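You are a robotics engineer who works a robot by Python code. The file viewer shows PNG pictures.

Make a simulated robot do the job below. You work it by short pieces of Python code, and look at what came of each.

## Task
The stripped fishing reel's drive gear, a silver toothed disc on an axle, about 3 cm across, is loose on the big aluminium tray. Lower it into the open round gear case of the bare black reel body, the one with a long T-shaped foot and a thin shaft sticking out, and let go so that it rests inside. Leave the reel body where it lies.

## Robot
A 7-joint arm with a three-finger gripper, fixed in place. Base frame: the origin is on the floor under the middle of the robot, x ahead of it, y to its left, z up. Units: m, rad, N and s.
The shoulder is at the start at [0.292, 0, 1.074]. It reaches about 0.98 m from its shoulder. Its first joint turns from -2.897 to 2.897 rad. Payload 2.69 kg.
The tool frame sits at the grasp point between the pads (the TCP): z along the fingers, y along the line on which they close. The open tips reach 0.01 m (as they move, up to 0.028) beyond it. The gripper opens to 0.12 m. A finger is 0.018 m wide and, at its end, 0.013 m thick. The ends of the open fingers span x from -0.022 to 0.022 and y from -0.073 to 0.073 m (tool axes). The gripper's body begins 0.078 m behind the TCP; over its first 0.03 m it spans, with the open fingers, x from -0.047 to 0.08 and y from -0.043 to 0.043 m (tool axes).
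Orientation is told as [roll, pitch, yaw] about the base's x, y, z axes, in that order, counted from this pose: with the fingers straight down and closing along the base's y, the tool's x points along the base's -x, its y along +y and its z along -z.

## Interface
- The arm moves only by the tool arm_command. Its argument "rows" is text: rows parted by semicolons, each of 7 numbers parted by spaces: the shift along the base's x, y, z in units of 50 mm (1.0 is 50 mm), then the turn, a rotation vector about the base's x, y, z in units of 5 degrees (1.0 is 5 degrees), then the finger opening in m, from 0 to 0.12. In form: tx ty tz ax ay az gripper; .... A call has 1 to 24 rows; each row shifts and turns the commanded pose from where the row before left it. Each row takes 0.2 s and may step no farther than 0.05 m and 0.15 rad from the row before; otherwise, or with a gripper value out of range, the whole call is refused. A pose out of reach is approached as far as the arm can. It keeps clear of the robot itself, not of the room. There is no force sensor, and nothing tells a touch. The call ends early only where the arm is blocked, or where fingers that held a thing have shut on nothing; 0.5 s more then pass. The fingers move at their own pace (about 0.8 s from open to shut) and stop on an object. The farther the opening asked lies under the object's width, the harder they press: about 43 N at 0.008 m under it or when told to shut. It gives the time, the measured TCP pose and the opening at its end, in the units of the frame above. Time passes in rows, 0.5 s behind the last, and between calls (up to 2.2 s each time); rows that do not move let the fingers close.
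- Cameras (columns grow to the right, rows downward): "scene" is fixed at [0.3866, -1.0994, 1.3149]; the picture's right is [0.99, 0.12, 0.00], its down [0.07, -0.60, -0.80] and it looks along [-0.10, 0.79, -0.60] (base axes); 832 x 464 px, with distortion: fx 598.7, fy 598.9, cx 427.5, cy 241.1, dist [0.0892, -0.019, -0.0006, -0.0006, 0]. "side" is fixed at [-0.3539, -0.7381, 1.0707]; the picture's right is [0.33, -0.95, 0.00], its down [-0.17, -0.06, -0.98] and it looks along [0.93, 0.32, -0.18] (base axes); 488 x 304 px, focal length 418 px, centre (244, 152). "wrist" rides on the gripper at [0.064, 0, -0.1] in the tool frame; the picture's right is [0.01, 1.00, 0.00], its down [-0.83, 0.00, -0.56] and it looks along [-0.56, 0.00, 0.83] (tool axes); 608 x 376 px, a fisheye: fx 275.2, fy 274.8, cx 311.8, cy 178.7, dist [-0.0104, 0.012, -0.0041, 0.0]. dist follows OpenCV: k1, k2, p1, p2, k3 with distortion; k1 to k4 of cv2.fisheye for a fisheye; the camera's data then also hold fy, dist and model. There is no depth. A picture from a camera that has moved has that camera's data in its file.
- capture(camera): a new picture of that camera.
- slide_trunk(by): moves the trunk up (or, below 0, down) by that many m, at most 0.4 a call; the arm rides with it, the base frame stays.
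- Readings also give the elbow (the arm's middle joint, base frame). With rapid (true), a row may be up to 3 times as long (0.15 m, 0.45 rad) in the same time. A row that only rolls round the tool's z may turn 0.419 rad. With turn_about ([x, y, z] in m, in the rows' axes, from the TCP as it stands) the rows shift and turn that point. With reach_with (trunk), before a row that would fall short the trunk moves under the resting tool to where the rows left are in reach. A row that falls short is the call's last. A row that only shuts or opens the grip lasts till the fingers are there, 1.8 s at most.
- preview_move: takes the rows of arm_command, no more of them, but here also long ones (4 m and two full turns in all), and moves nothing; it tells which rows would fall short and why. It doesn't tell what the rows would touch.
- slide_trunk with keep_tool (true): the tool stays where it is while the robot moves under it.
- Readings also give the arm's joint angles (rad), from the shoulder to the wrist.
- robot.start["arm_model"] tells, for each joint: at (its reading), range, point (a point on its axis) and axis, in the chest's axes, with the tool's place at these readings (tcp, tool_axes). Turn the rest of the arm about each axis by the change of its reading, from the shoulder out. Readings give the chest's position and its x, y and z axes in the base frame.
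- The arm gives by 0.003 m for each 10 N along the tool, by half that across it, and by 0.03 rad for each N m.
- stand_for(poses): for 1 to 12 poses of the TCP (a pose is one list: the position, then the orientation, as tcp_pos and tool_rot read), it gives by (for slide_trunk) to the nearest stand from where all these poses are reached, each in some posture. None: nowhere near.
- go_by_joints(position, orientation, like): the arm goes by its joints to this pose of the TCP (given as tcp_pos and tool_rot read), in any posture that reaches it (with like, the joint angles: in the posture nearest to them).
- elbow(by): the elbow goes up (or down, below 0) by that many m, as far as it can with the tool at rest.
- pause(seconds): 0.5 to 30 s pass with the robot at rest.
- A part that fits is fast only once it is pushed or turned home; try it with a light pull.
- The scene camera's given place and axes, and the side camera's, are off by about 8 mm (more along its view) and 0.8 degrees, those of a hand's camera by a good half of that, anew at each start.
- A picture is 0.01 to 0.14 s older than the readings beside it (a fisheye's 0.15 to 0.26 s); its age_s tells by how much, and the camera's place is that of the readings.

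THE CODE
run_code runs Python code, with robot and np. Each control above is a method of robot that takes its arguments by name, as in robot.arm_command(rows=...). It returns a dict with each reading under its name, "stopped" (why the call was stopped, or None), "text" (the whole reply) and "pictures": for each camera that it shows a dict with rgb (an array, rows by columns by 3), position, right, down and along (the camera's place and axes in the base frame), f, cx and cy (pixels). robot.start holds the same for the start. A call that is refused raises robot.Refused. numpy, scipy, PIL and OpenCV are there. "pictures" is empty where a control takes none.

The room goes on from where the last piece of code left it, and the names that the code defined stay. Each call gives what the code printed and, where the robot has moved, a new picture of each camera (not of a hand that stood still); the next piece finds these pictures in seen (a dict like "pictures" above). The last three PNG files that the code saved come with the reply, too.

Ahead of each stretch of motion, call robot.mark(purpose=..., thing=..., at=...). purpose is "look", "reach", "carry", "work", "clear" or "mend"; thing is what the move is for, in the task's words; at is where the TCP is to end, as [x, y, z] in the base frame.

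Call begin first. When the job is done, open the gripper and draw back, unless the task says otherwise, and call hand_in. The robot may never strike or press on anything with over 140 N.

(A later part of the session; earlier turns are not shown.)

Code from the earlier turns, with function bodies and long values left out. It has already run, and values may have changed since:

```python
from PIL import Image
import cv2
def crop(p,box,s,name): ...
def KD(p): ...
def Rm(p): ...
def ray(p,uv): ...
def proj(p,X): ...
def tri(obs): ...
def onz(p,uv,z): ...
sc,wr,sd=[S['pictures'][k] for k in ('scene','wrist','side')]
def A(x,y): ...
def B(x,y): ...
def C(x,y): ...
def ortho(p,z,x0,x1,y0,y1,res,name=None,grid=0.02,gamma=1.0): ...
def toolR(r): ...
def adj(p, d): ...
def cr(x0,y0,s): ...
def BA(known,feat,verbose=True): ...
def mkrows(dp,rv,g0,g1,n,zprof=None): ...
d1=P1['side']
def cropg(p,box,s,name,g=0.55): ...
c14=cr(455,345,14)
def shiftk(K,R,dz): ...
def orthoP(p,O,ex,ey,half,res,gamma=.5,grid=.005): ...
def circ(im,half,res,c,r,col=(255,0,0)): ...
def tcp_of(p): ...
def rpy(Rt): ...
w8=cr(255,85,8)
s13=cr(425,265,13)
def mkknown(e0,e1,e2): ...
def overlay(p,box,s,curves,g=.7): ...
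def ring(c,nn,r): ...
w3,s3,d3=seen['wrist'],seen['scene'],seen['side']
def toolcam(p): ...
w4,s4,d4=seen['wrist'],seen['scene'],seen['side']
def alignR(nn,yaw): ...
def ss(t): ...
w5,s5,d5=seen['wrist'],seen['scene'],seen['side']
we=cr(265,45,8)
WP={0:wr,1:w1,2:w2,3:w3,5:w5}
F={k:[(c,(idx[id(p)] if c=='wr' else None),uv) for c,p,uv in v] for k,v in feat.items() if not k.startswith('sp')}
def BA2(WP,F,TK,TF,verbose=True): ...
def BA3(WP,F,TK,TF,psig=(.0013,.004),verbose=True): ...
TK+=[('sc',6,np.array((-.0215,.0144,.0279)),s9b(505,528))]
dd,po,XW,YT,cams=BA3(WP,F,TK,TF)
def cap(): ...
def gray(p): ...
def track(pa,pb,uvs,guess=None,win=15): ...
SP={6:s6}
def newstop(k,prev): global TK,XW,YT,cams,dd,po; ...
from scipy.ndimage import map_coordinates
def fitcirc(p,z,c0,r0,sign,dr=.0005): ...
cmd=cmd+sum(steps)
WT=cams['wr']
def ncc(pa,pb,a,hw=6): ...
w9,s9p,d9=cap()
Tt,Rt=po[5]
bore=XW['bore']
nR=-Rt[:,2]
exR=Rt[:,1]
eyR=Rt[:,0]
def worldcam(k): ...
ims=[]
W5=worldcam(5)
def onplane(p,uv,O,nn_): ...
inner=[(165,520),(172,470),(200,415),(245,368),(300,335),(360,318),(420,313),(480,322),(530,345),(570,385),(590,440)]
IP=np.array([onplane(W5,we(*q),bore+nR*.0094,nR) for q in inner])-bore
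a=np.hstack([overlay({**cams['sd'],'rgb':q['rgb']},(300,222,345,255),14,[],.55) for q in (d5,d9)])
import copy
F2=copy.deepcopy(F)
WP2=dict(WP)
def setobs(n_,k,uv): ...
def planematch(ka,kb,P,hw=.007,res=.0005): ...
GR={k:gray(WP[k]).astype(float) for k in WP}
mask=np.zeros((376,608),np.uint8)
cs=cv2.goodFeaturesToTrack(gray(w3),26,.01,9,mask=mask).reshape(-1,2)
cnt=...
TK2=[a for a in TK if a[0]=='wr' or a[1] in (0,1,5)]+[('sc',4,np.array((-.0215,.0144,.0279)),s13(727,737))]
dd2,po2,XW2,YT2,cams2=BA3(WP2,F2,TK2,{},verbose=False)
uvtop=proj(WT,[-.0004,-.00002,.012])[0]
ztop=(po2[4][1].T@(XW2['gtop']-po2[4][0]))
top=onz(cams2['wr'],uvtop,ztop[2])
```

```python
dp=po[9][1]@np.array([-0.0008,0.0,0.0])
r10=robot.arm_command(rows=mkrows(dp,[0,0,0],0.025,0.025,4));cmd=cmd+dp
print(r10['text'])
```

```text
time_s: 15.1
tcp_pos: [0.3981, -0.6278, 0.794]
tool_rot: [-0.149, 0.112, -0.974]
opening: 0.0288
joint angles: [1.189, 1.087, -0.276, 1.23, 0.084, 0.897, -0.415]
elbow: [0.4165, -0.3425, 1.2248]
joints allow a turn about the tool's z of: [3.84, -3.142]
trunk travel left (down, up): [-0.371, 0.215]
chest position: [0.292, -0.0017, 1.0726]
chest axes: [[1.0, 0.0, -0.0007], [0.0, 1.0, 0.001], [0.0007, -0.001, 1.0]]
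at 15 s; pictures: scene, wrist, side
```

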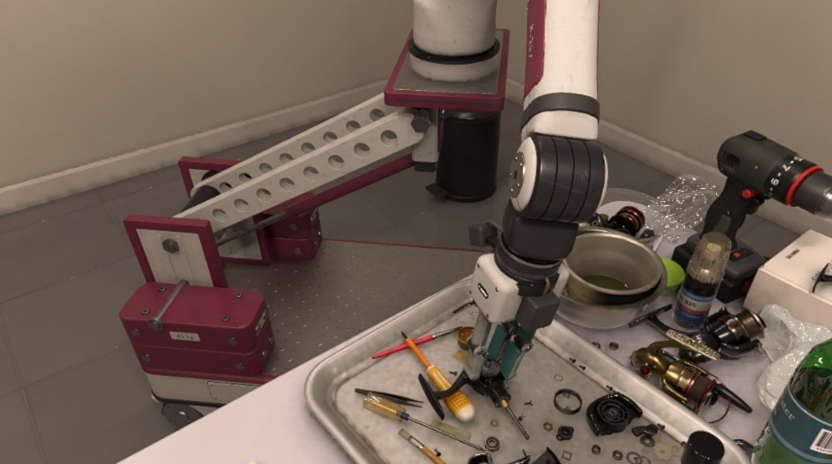

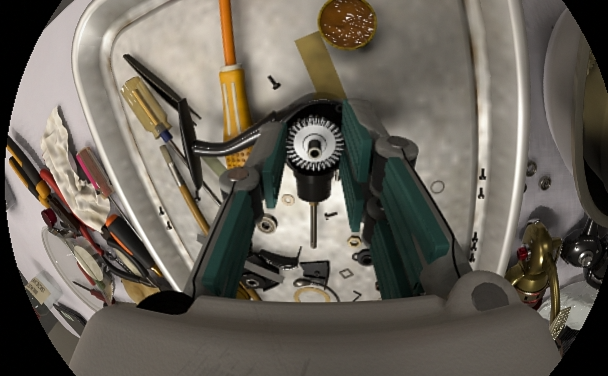

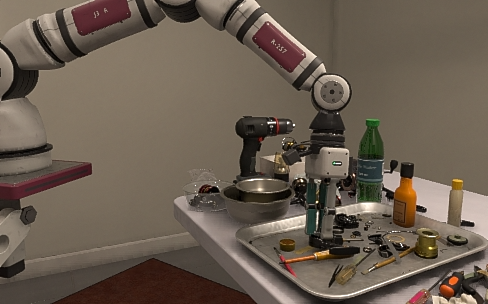

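```python
newstop(10,9)
def status(k,prev):
    global WT
    WT=cams['wr'];p=WP[k];z=.0238
    a=fitcirc(p,z,onz(WT,w8(476,468),z),.0107,1);b=fitcirc(p,z-.0118,onz(WT,w8(475,548),z-.0118),.002,-1);print(k,a,b,(b[0]-a[0])[:2])
    print('reel',[ncc(SP[8],SP[k],q) for q in (A(828,950),A(183,572),A(318,825),c14(700,820),A(350,670))])
    print('hand',[ncc(SP[prev],SP[k],q) for q in ((481,350),(528,347),(484,290))])
status(10,9)
```

```text
[('shaft', np.float64(0.99), [0.3, 1.1]), ('bearing', np.float64(0.98), [0.4, 0.3]), ('washer', np.float64(0.95), [0.2, 0.0]), ('tape', np.float64(1.0), [0.6, 0.2]), ('foot0', np.float64(1.0), [0.2, 0.1]), ('foot1', np.float64(0.99), [0.1, 0.2]), ('screwA', np.float64(1.0), [0.6, 0.4]), ('tweez', np.float64(0.99), [0.5, 0.4]), ('screwB', np.float64(0.99), [0.3, 0.2]), ('screwC', np.float64(0.99), [0.3, 0.2]), ('knob', np.float64(1.0), [-0.1, 0.2])]
bore [-0.0004  0.      0.0389] [-0.0005  0.0002  0.0386]
bossA [0.0159 0.0122 0.0295] [0.0159 0.0123 0.0291]
shaft [-0.0889  0.0001  0.0346] [-0.0889  0.0003  0.0341]
cmd [ 0.3999 -0.6287  0.7904] fit [ 0.3983 -0.6283  0.7924] [-0.1506  0.1167 -0.9749] read [ 0.3987 -0.6286  0.7935]
gear in hand shift [[-0.0718  0.044 ]
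 [-0.3001 -0.0426]]
reel shift in scene [[25.93, 36.22], [-0.03, 1.09], [-0.25, 0.16], [0.25, 0.28]]
10 (array([-1.04,  0.02, 10.72]), 97) (array([-0.4 , -0.01,  1.98]), 147) [ 0.64 -0.03]
reel [([-0.25, -0.31], 0.99), ([-0.38, 0.49], 1.0), ([-0.25, 0.19], 1.0), ([-0.25, 0.06], 0.99), ([-0.25, 0.12], 1.0)]
hand [([-0.19, 0.13], 0.98), ([0.06, 0.25], 0.99), ([0.25, 0.19], 0.98)]
at 15 s; pictures: a.png, b.png, c.png
```

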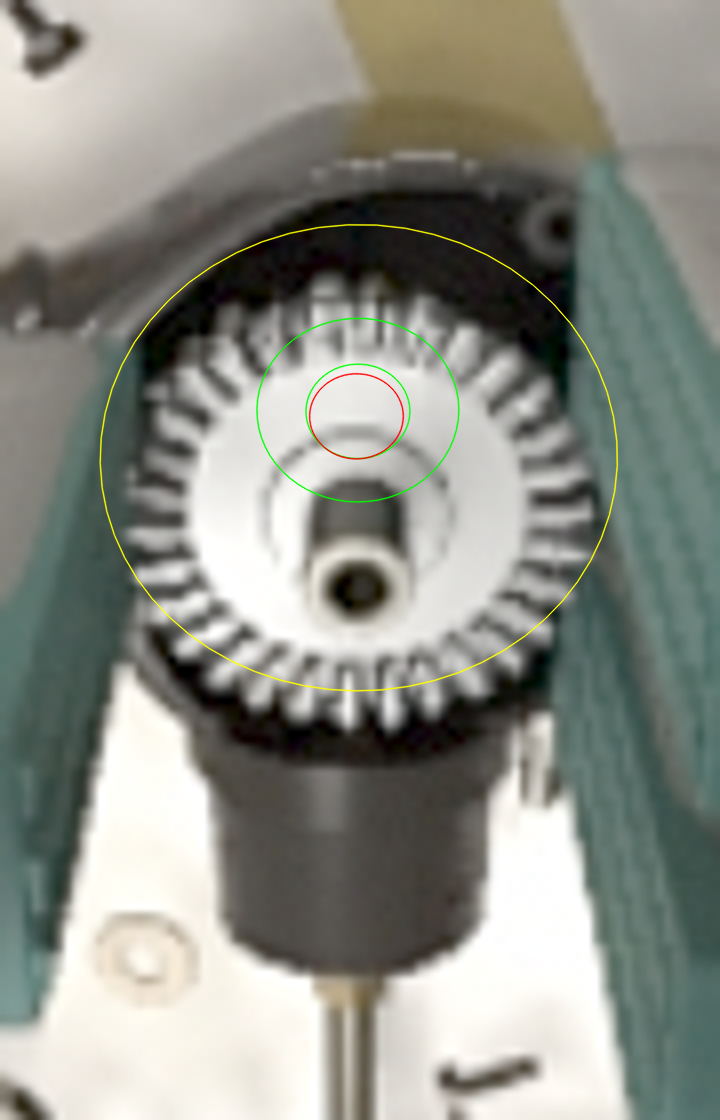

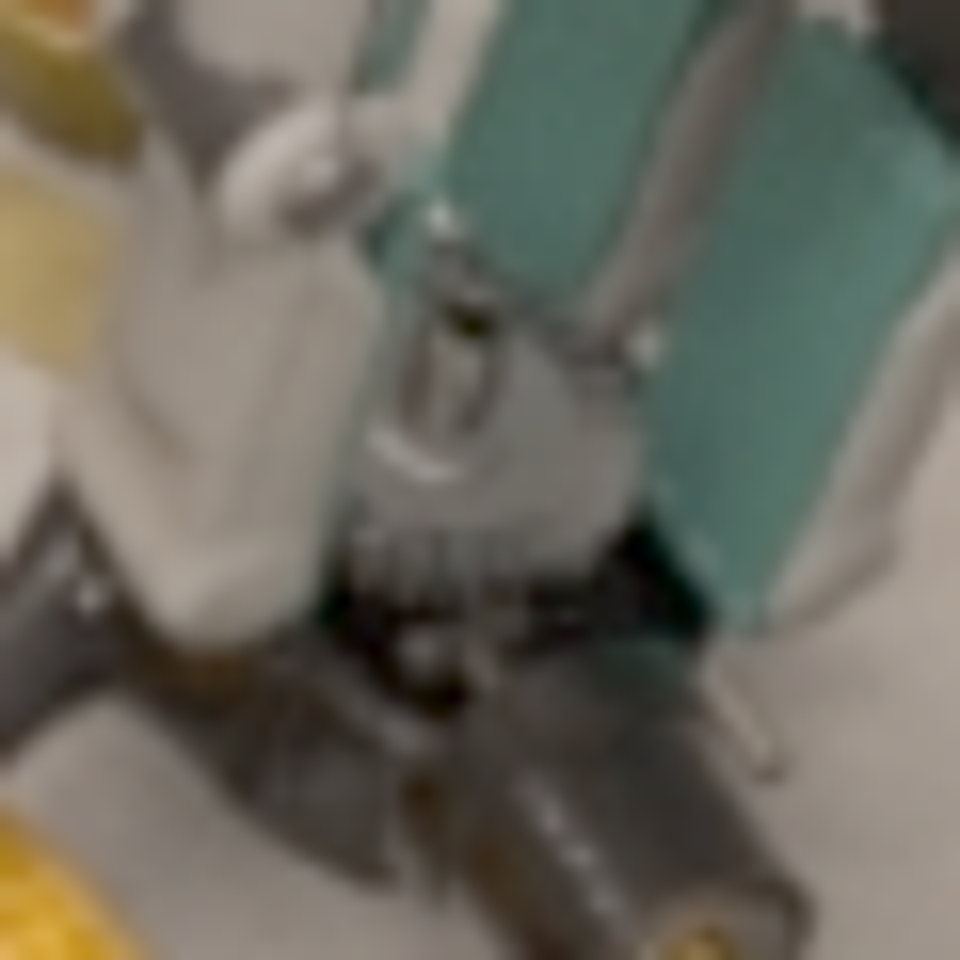

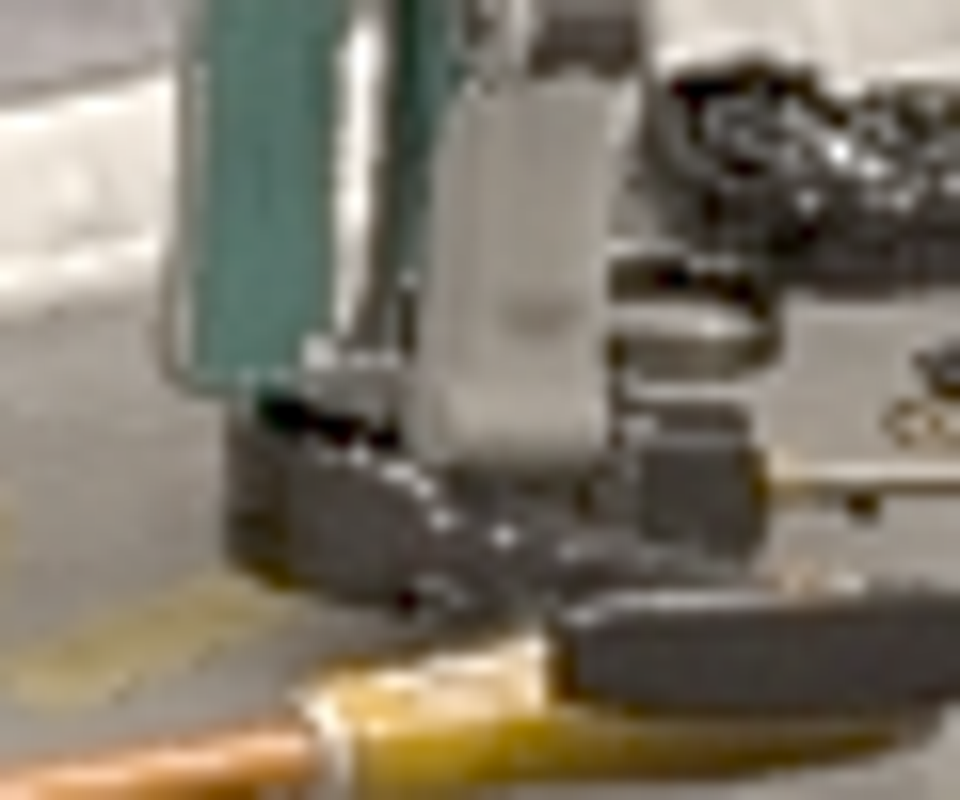

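```python
np.set_printoptions(linewidth=200)
g5,g1=gray(d5).astype(int),gray(d1).astype(int)
print(np.arange(315,338))
for r in range(205,217): print(r,g5[r,315:338])
print()
for r in range(207,217): print(r,g1[r,315:338])
Tt,Rt=po2[5]
for P in [(0,0,.0393),(.00325,0,.037),(-.00325,0,.037),(.009,-.0144,.028),(-.009,-.0274,.027),(.009,-.0274,.027),(.0215,.0144,.02),(.004,.0144,.02)]:
    print(P,proj(cams2['sd'],Tt+Rt@np.array(P)))
print(np.arange(303,322))
for r in range(196,204): print(r,np.asarray(d5['rgb'])[r,303:322,1].astype(int)-np.asarray(d5['rgb'])[r,303:322,0])
print('on tray',proj(cams2['sd'],XW2['gtop']-[0,0,.025]));print(np.arange(260,272))
for r in range(243,250): print(r,gray(sd)[r,260:272])
```

```text
[315 316 317 318 319 320 321 322 323 324 325 326 327 328 329 330 331 332 333 334 335 336 337]
205 [ 50  56  55  60  57  57  66  82  89 114 112 115 113 113 115 113 114 121  96  55  45  36  32]
206 [ 50  47  31  45  54  59  69  86  84 115 121 121 119 117 116 117 119 126  92  29  28  55  76]
207 [ 18  32  21  43  49  56  71  85  78  99 111 109 111 112 114 113 110 106 109 121 137 142 146]
208 [ 22  13  17  20  13  25  64  83  73  75  76  77  75  81  83  84  81  69 137 171 183 206 229]
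209 [ 12  23  39  22  23  23  52  79  70  47  42  40  43  44  43  45  39  67 215 236 214 205 201]
210 [ 23  31  67  95 111  63  33  38  43 114 121 110 115 109 105 114 108 175 221 203 191 181 181]
211 [115 133 131 143 174  57  33  32 131 252 245 239 227 226 226 233 220 202 203 193 179 173 173]
212 [145 163 192 232 254  66  22  29 134 231 211 200 193 191 191 208 208 184 187 184 176 179 185]
213 [253 240 232 231 243  70  45  50 122 211 197 187 180 182 178 195 208 185 177 169 174 188 214]
214 [222 211 217 224 215 192 201 201 216 200 194 187 187 192 188 191 203 187 174 168 172 120  62]
215 [212 194 199 221 210 204 204 203 214 205 197 189 182 198 195 186 193 189 181 178  71  27   1]
216 [212 203 200 209 214 225 214 191 208 213 200 191 182 190 185 173 176 190 183 128  26  25  18]

207 [ 26  27  44  57  38  66  88  27  13   6   7  12  18  18  23  26  47  77  89 120 134 139 145]
208 [ 30  19  20  25  12  56  78  29  16  18  30  32  77  88 111 126 131 137 147 162 180 203 228]
209 [ 16  23  36  22  17  34  41  56  85  99 137 134 136 141 146 165 191 220 236 232 211 202 200]
210 [ 24  31  67  92  91 129 137 143 148 149 162 184 213 240 243 224 216 210 207 198 189 184 181]
211 [115 133 133 137 140 156 181 207 238 247 237 222 211 208 207 215 204 192 198 193 179 172 172]
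212 [150 165 195 234 250 251 231 222 215 213 209 200 192 188 188 205 208 183 186 183 176 178 184]
213 [253 242 236 231 217 216 212 210 207 201 196 189 184 183 181 196 210 186 175 169 174 188 214]
214 [225 215 220 226 205 197 196 197 202 195 196 190 189 193 189 191 203 187 172 164 170 119  61]
215 [216 200 204 223 211 203 200 202 212 206 200 188 186 199 197 185 190 190 179 178  71  26   1]
216 [213 206 203 214 217 229 217 194 211 215 203 193 184 190 185 174 177 190 184 128  28  23  18]
(0, 0, 0.0393) [[320.2751 213.5836]]
(0.00325, 0, 0.037) [[318.7728 212.3194]]
(-0.00325, 0, 0.037) [[321.9532 212.3804]]
(0.009, -0.0144, 0.028) [[319.8337 208.7732]]
(-0.009, -0.0274, 0.027) [[332.2495 209.6738]]
(0.009, -0.0274, 0.027) [[323.179  209.4803]]
(0.0215, 0.0144, 0.02) [[307.1019 201.7179]]
(0.004, 0.0144, 0.02) [[315.614 201.946]]
[303 304 305 306 307 308 309 310 311 312 313 314 315 316 317 318 319 320 321]
196 [-4 -6 -7 -6  1 13 22 25 26 25 26 25 23 13  1 -5 -4  3  7]
197 [-4 -6 -6 -5  1 13 22 25 27 26 26 25 21 13  1 -5 -2  4  6]
198 [-4 -5 -5 -4  2 14 22 25 26 26 25 23 20 12  1 -4 -2  3  5]
199 [-4 -4 -4 -3  3 14 23 26 25 25 23 21 18 10  0 -4 -2  2  2]
200 [-4 -3 -4 -3  3 15 23 24 24 24 23 20 14  5 -4 -5 -2  0  0]
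201 [-3 -3 -4 -3  3 14 23 25 25 24 23 18 10 -1  0 -7 -3 -1 -1]
202 [-1 -3 -5 -3  3 14 22 25 24 25 22 16  5 -5 -7 -7 -3 -1 -1]
203 [-2 -4 -5 -3  3 14 21 25 25 24 21 13  3 -5 -8 -6 -2 -2 -3]
on tray [[265.6284 246.3577]]
[260 261 262 263 264 265 266 267 268 269 270 271]
243 [58 70 59 59 60 78 94 41 37 34 46 77]
244 [ 94  96  79  82  69  67  84  33  82  94 109 101]
245 [ 63  76  78  90  49  20  22  20 107  97  95 102]
246 [84 75 75 83 47 20 17 16 97 95 93 93]
247 [79 76 76 79 41 15 14 23 99 94 92 92]
248 [79 76 73 74 69 38 35 71 97 92 94 90]
249 [75 74 76 75 81 83 89 94 91 92 93 91]
at 15 s; pictures: none, as the robot has not moved
```

```python
robot.mark(purpose='clear',thing='drive gear',at=list(map(float,cmd)))
r11=robot.arm_command(rows='0 0 0 0 0 0 0.030; 0 0 0 0 0 0 0.034; 0 0 0 0 0 0 0.034')
print(r11['text'])
```

```text
time_s: 16.1
tcp_pos: [0.3986, -0.6279, 0.7937]
tool_rot: [-0.145, 0.116, -0.975]
opening: 0.0342
joint angles: [1.189, 1.089, -0.276, 1.225, 0.084, 0.902, -0.415]
elbow: [0.4184, -0.3412, 1.2219]
joints allow a turn about the tool's z of: [3.84, -3.142]
trunk travel left (down, up): [-0.371, 0.215]
chest position: [0.292, -0.0017, 1.0726]
chest axes: [[1.0, 0.0, -0.0007], [0.0, 1.0, 0.001], [0.0007, -0.001, 1.0]]
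at 16 s; pictures: scene, wrist, side
```

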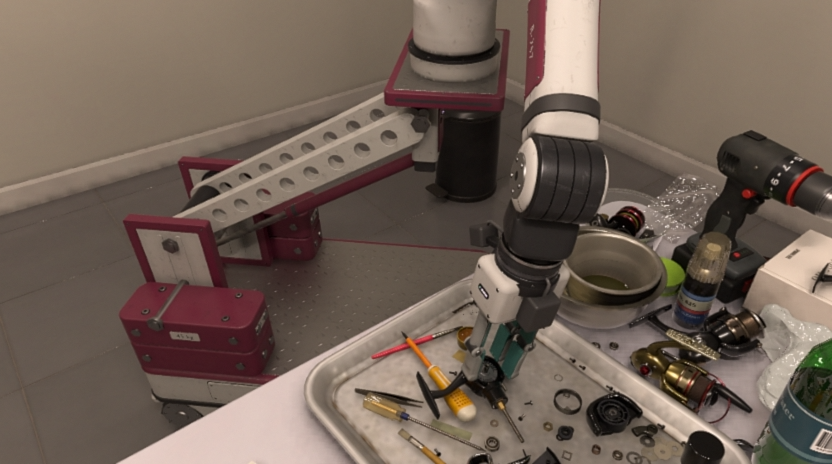

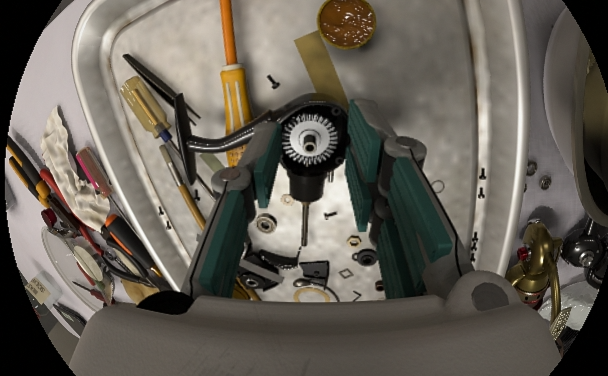

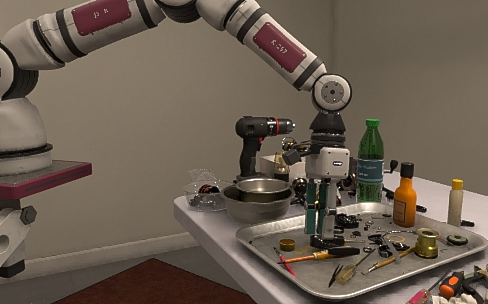

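```python
newstop(11,10)
status(11,10)
cropg(WP[11],(270,80,360,220),8,'a.png',.55)
```

```text
[('shaft', np.float64(0.31), [-6.2, -2.6]), ('bearing', np.float64(0.9), [-0.4, 0.1]), ('washer', np.float64(0.24), [0.0, -0.7]), ('tape', np.float64(1.0), [-0.7, -0.6]), ('foot0', np.float64(0.98), [-3.5, -4.1]), ('foot1', np.float64(0.76), [-5.4, -4.9]), ('screwA', np.float64(0.99), [-0.7, -0.5]), ('tweez', np.float64(0.91), [-0.5, -0.5]), ('screwB', np.float64(1.0), [-0.4, -0.0]), ('screwC', np.float64(0.99), [-0.4, -0.1]), ('knob', np.float64(0.96), [-2.9, -1.2])]
bore [-0.0005  0.0002  0.0386] [ 0.0004 -0.0003  0.0375]
bossA [0.0159 0.0124 0.0292] [0.0169 0.0117 0.028 ]
shaft [-0.0889  0.0003  0.0341] [-0.0879 -0.      0.0328]
cmd [ 0.3999 -0.6287  0.7904] fit [ 0.3992 -0.6288  0.7912] [-0.156   0.119  -0.9774] read [ 0.3986 -0.6288  0.7916]
gear in hand shift [[-13.2193   4.7714]
 [ -5.5355  -4.7213]]
reel shift in scene [[2.68, 33.6], [-1.88, 0.22], [-4.88, -1.21], [-2.98, 2.4]]
11 (array([ 2.79, -0.73, 11.86]), 52) (array([-1.24,  1.75,  0.5 ]), 72) [-4.03  2.48]
reel [([-5.24, 3.01], 0.95), ([-2.5, -1.12], 0.98), ([-4.88, -0.63], 0.92), ([-3.38, 2.19], 0.98), ([-1.25, -1.56], 0.97)]
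hand [([-1.87, 1.12], 0.95), ([2.44, -0.25], 0.96), ([0.56, 0.5], 0.95)]
at 16 s; pictures: b.png, c.png, a.png
```

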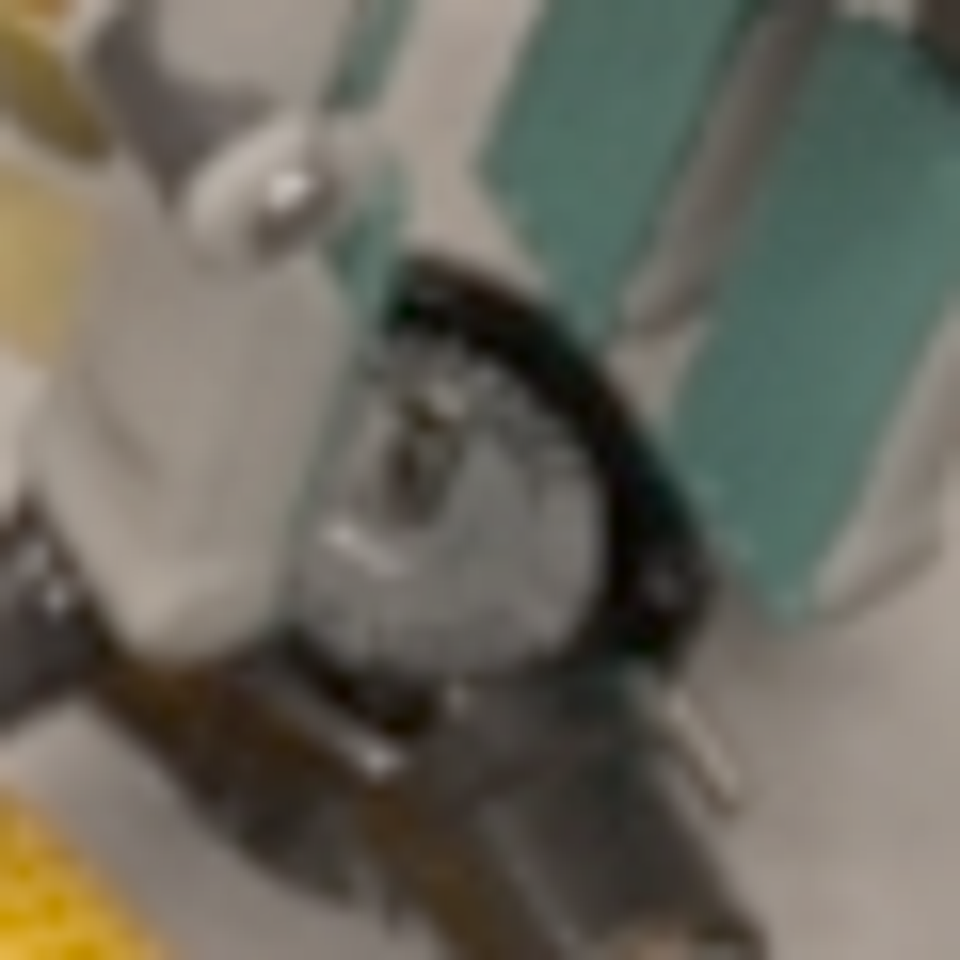

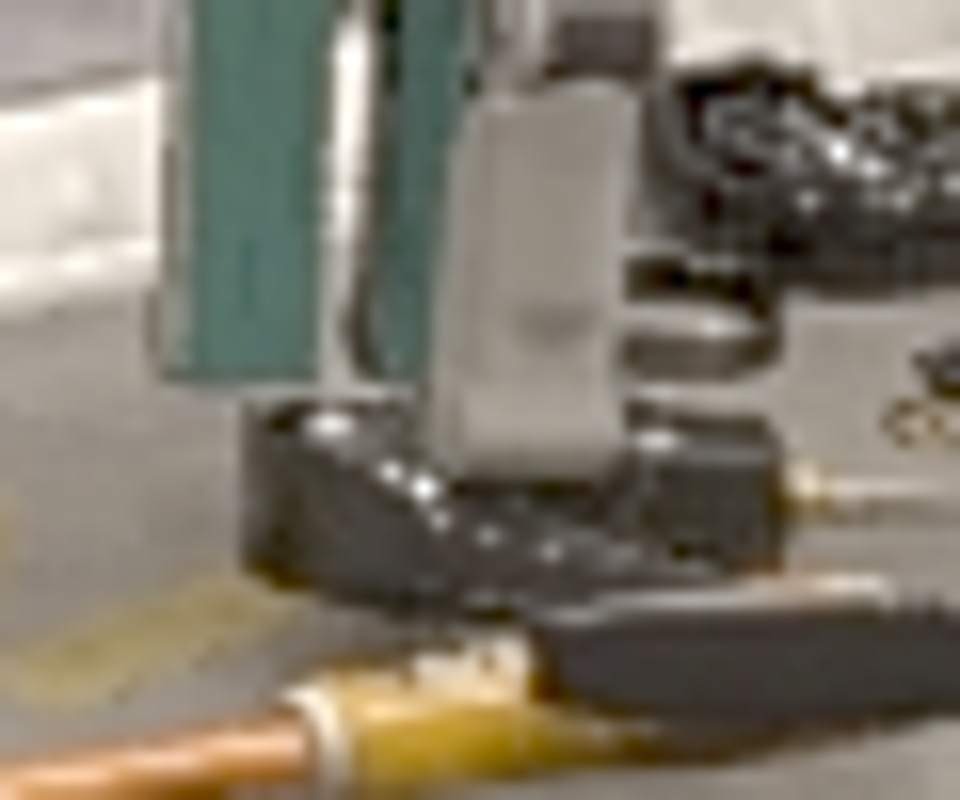

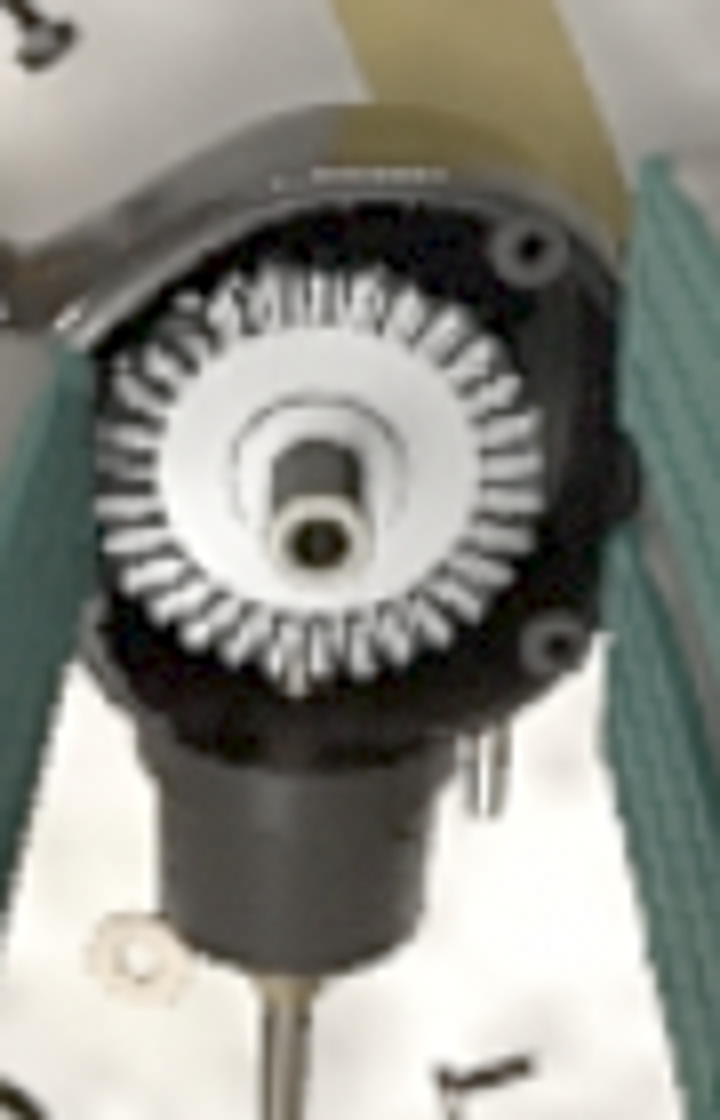

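```python
up=-po[9][1][:,2]
ds=[.001,.002,.004,.009,.016,.022,.022,.016,.008]
gs=[.034,.034,.034,.034,.034,.045,.06,.075,.08]
robot.mark(purpose='clear',thing='drive gear',at=list(map(float,cmd+up*sum(ds))))
r12=robot.arm_command(rows='; '.join('%.5f %.5f %.5f 0 0 0 %.3f'%(*(up*a/.05),g) for a,g in zip(ds,gs)));cmd=cmd+up*sum(ds)
print(r12['text'])
```

```text
time_s: 18.2
tcp_pos: [0.4179, -0.6309, 0.8917]
tool_rot: [-0.144, 0.116, -0.973]
opening: 0.0804
joint angles: [1.161, 0.956, -0.29, 1.189, 0.068, 1.075, -0.408]
elbow: [0.4181, -0.3192, 1.2677]
joints allow a turn about the tool's z of: [3.84, -2.967]
trunk travel left (down, up): [-0.371, 0.215]
chest position: [0.2921, -0.0018, 1.0726]
chest axes: [[1.0, 0.0, -0.0008], [0.0, 1.0, 0.001], [0.0008, -0.001, 1.0]]
at 18 s; pictures: scene, wrist, side
```

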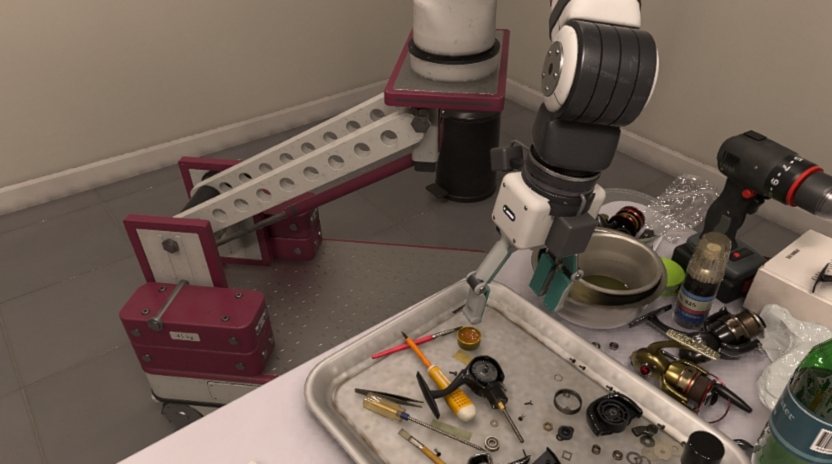

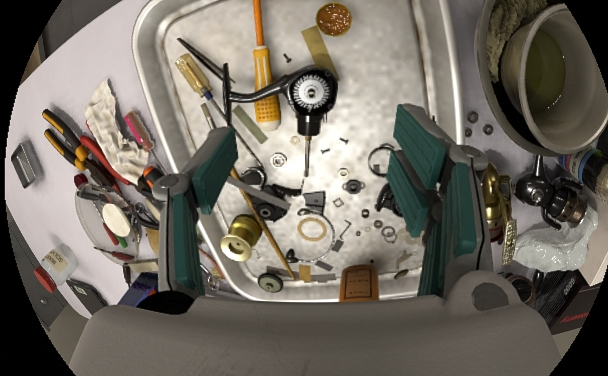

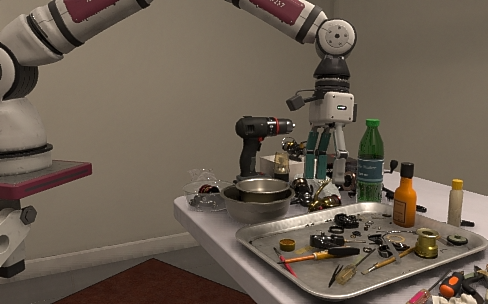

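```python
w12,s12,d12=cap()
cropg(w12,(265,50,345,140),11,'a.png',.55)
Image.fromarray(np.hstack([overlay(q,(390,320,540,455),5,[],.8) for q in (sc,s12)])).save('b.png')
Image.fromarray(np.vstack([overlay(q,(275,220,370,268),11,[],.6) for q in (sd,d12)])).save('c.png')
```

```text
at 18 s; pictures: a.png, b.png, c.png
```

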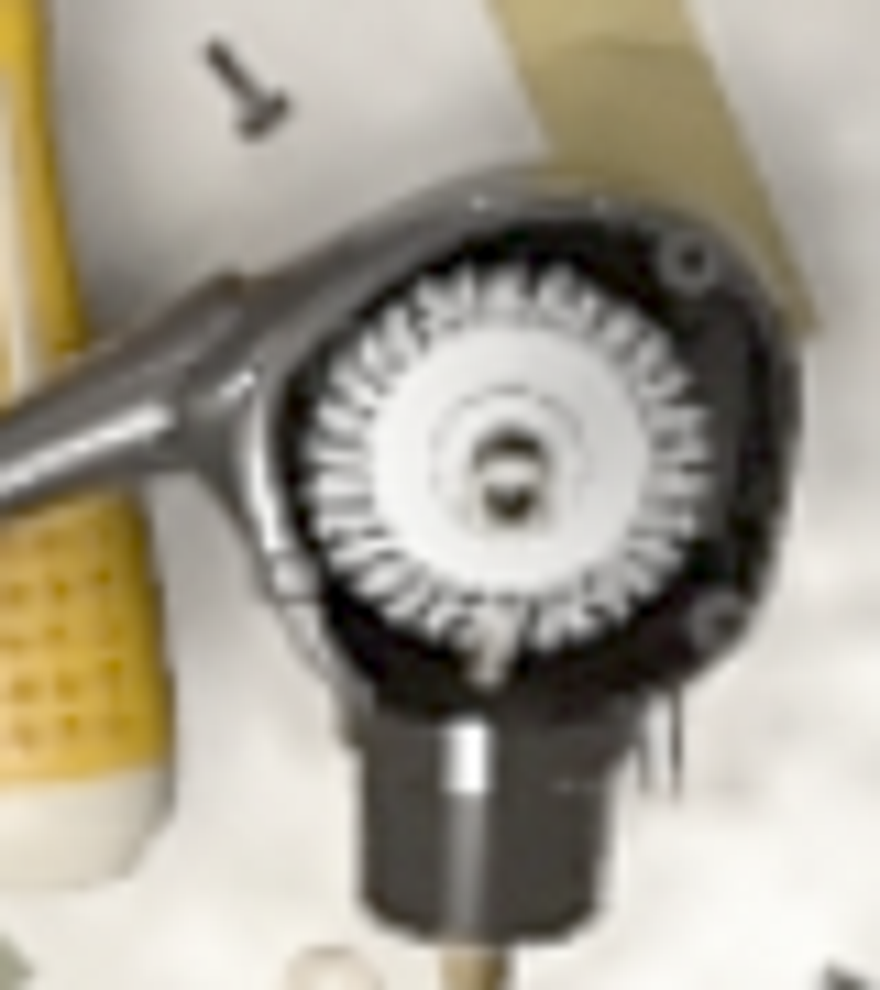

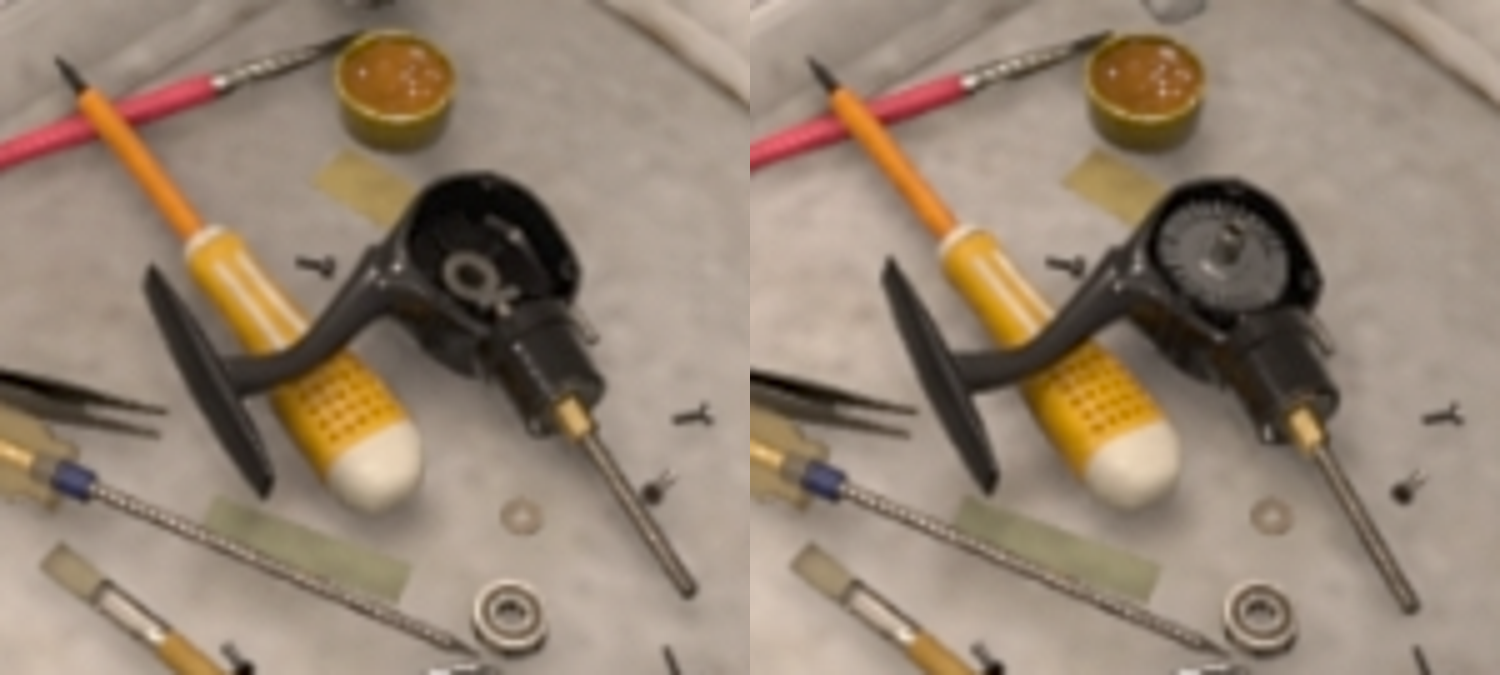

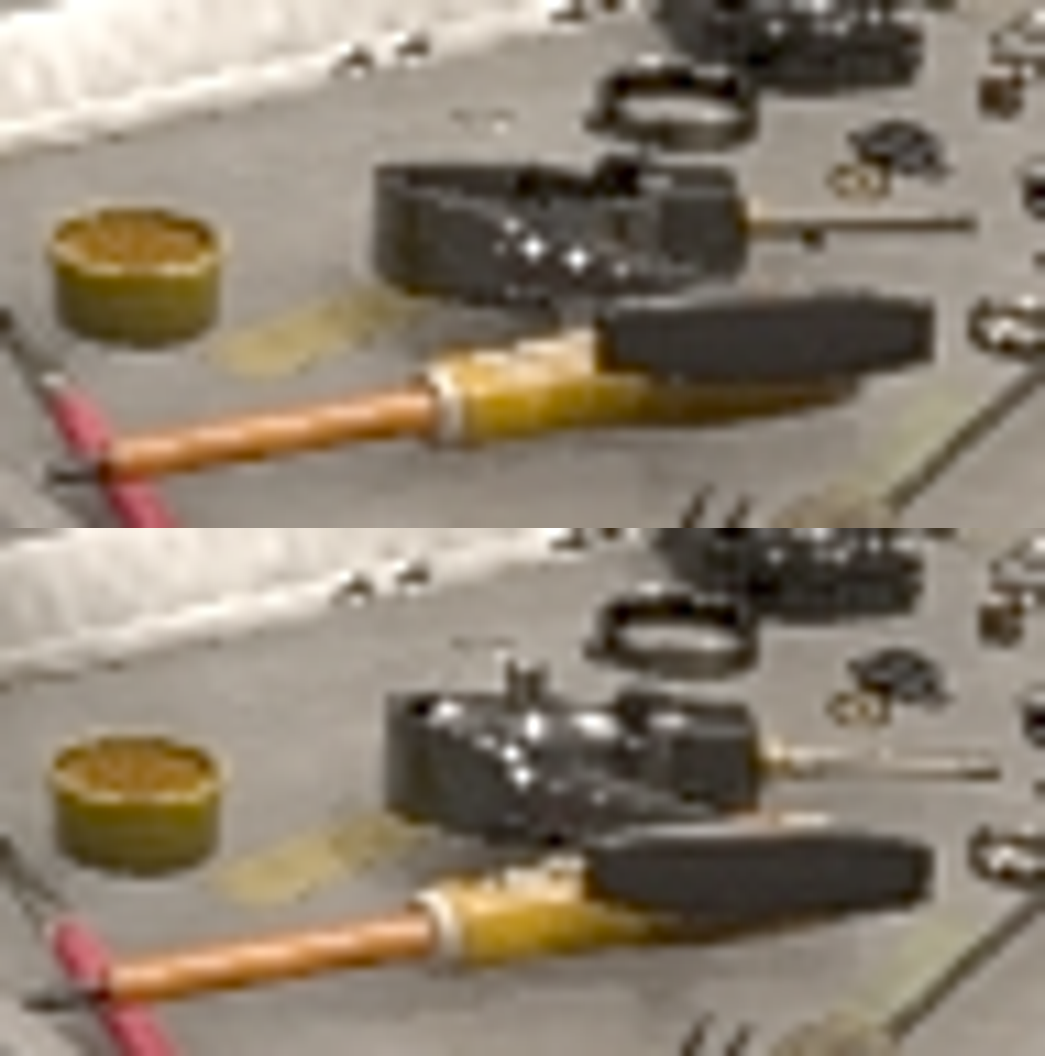

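Request:
hand_in()

```text
Handed in.
```

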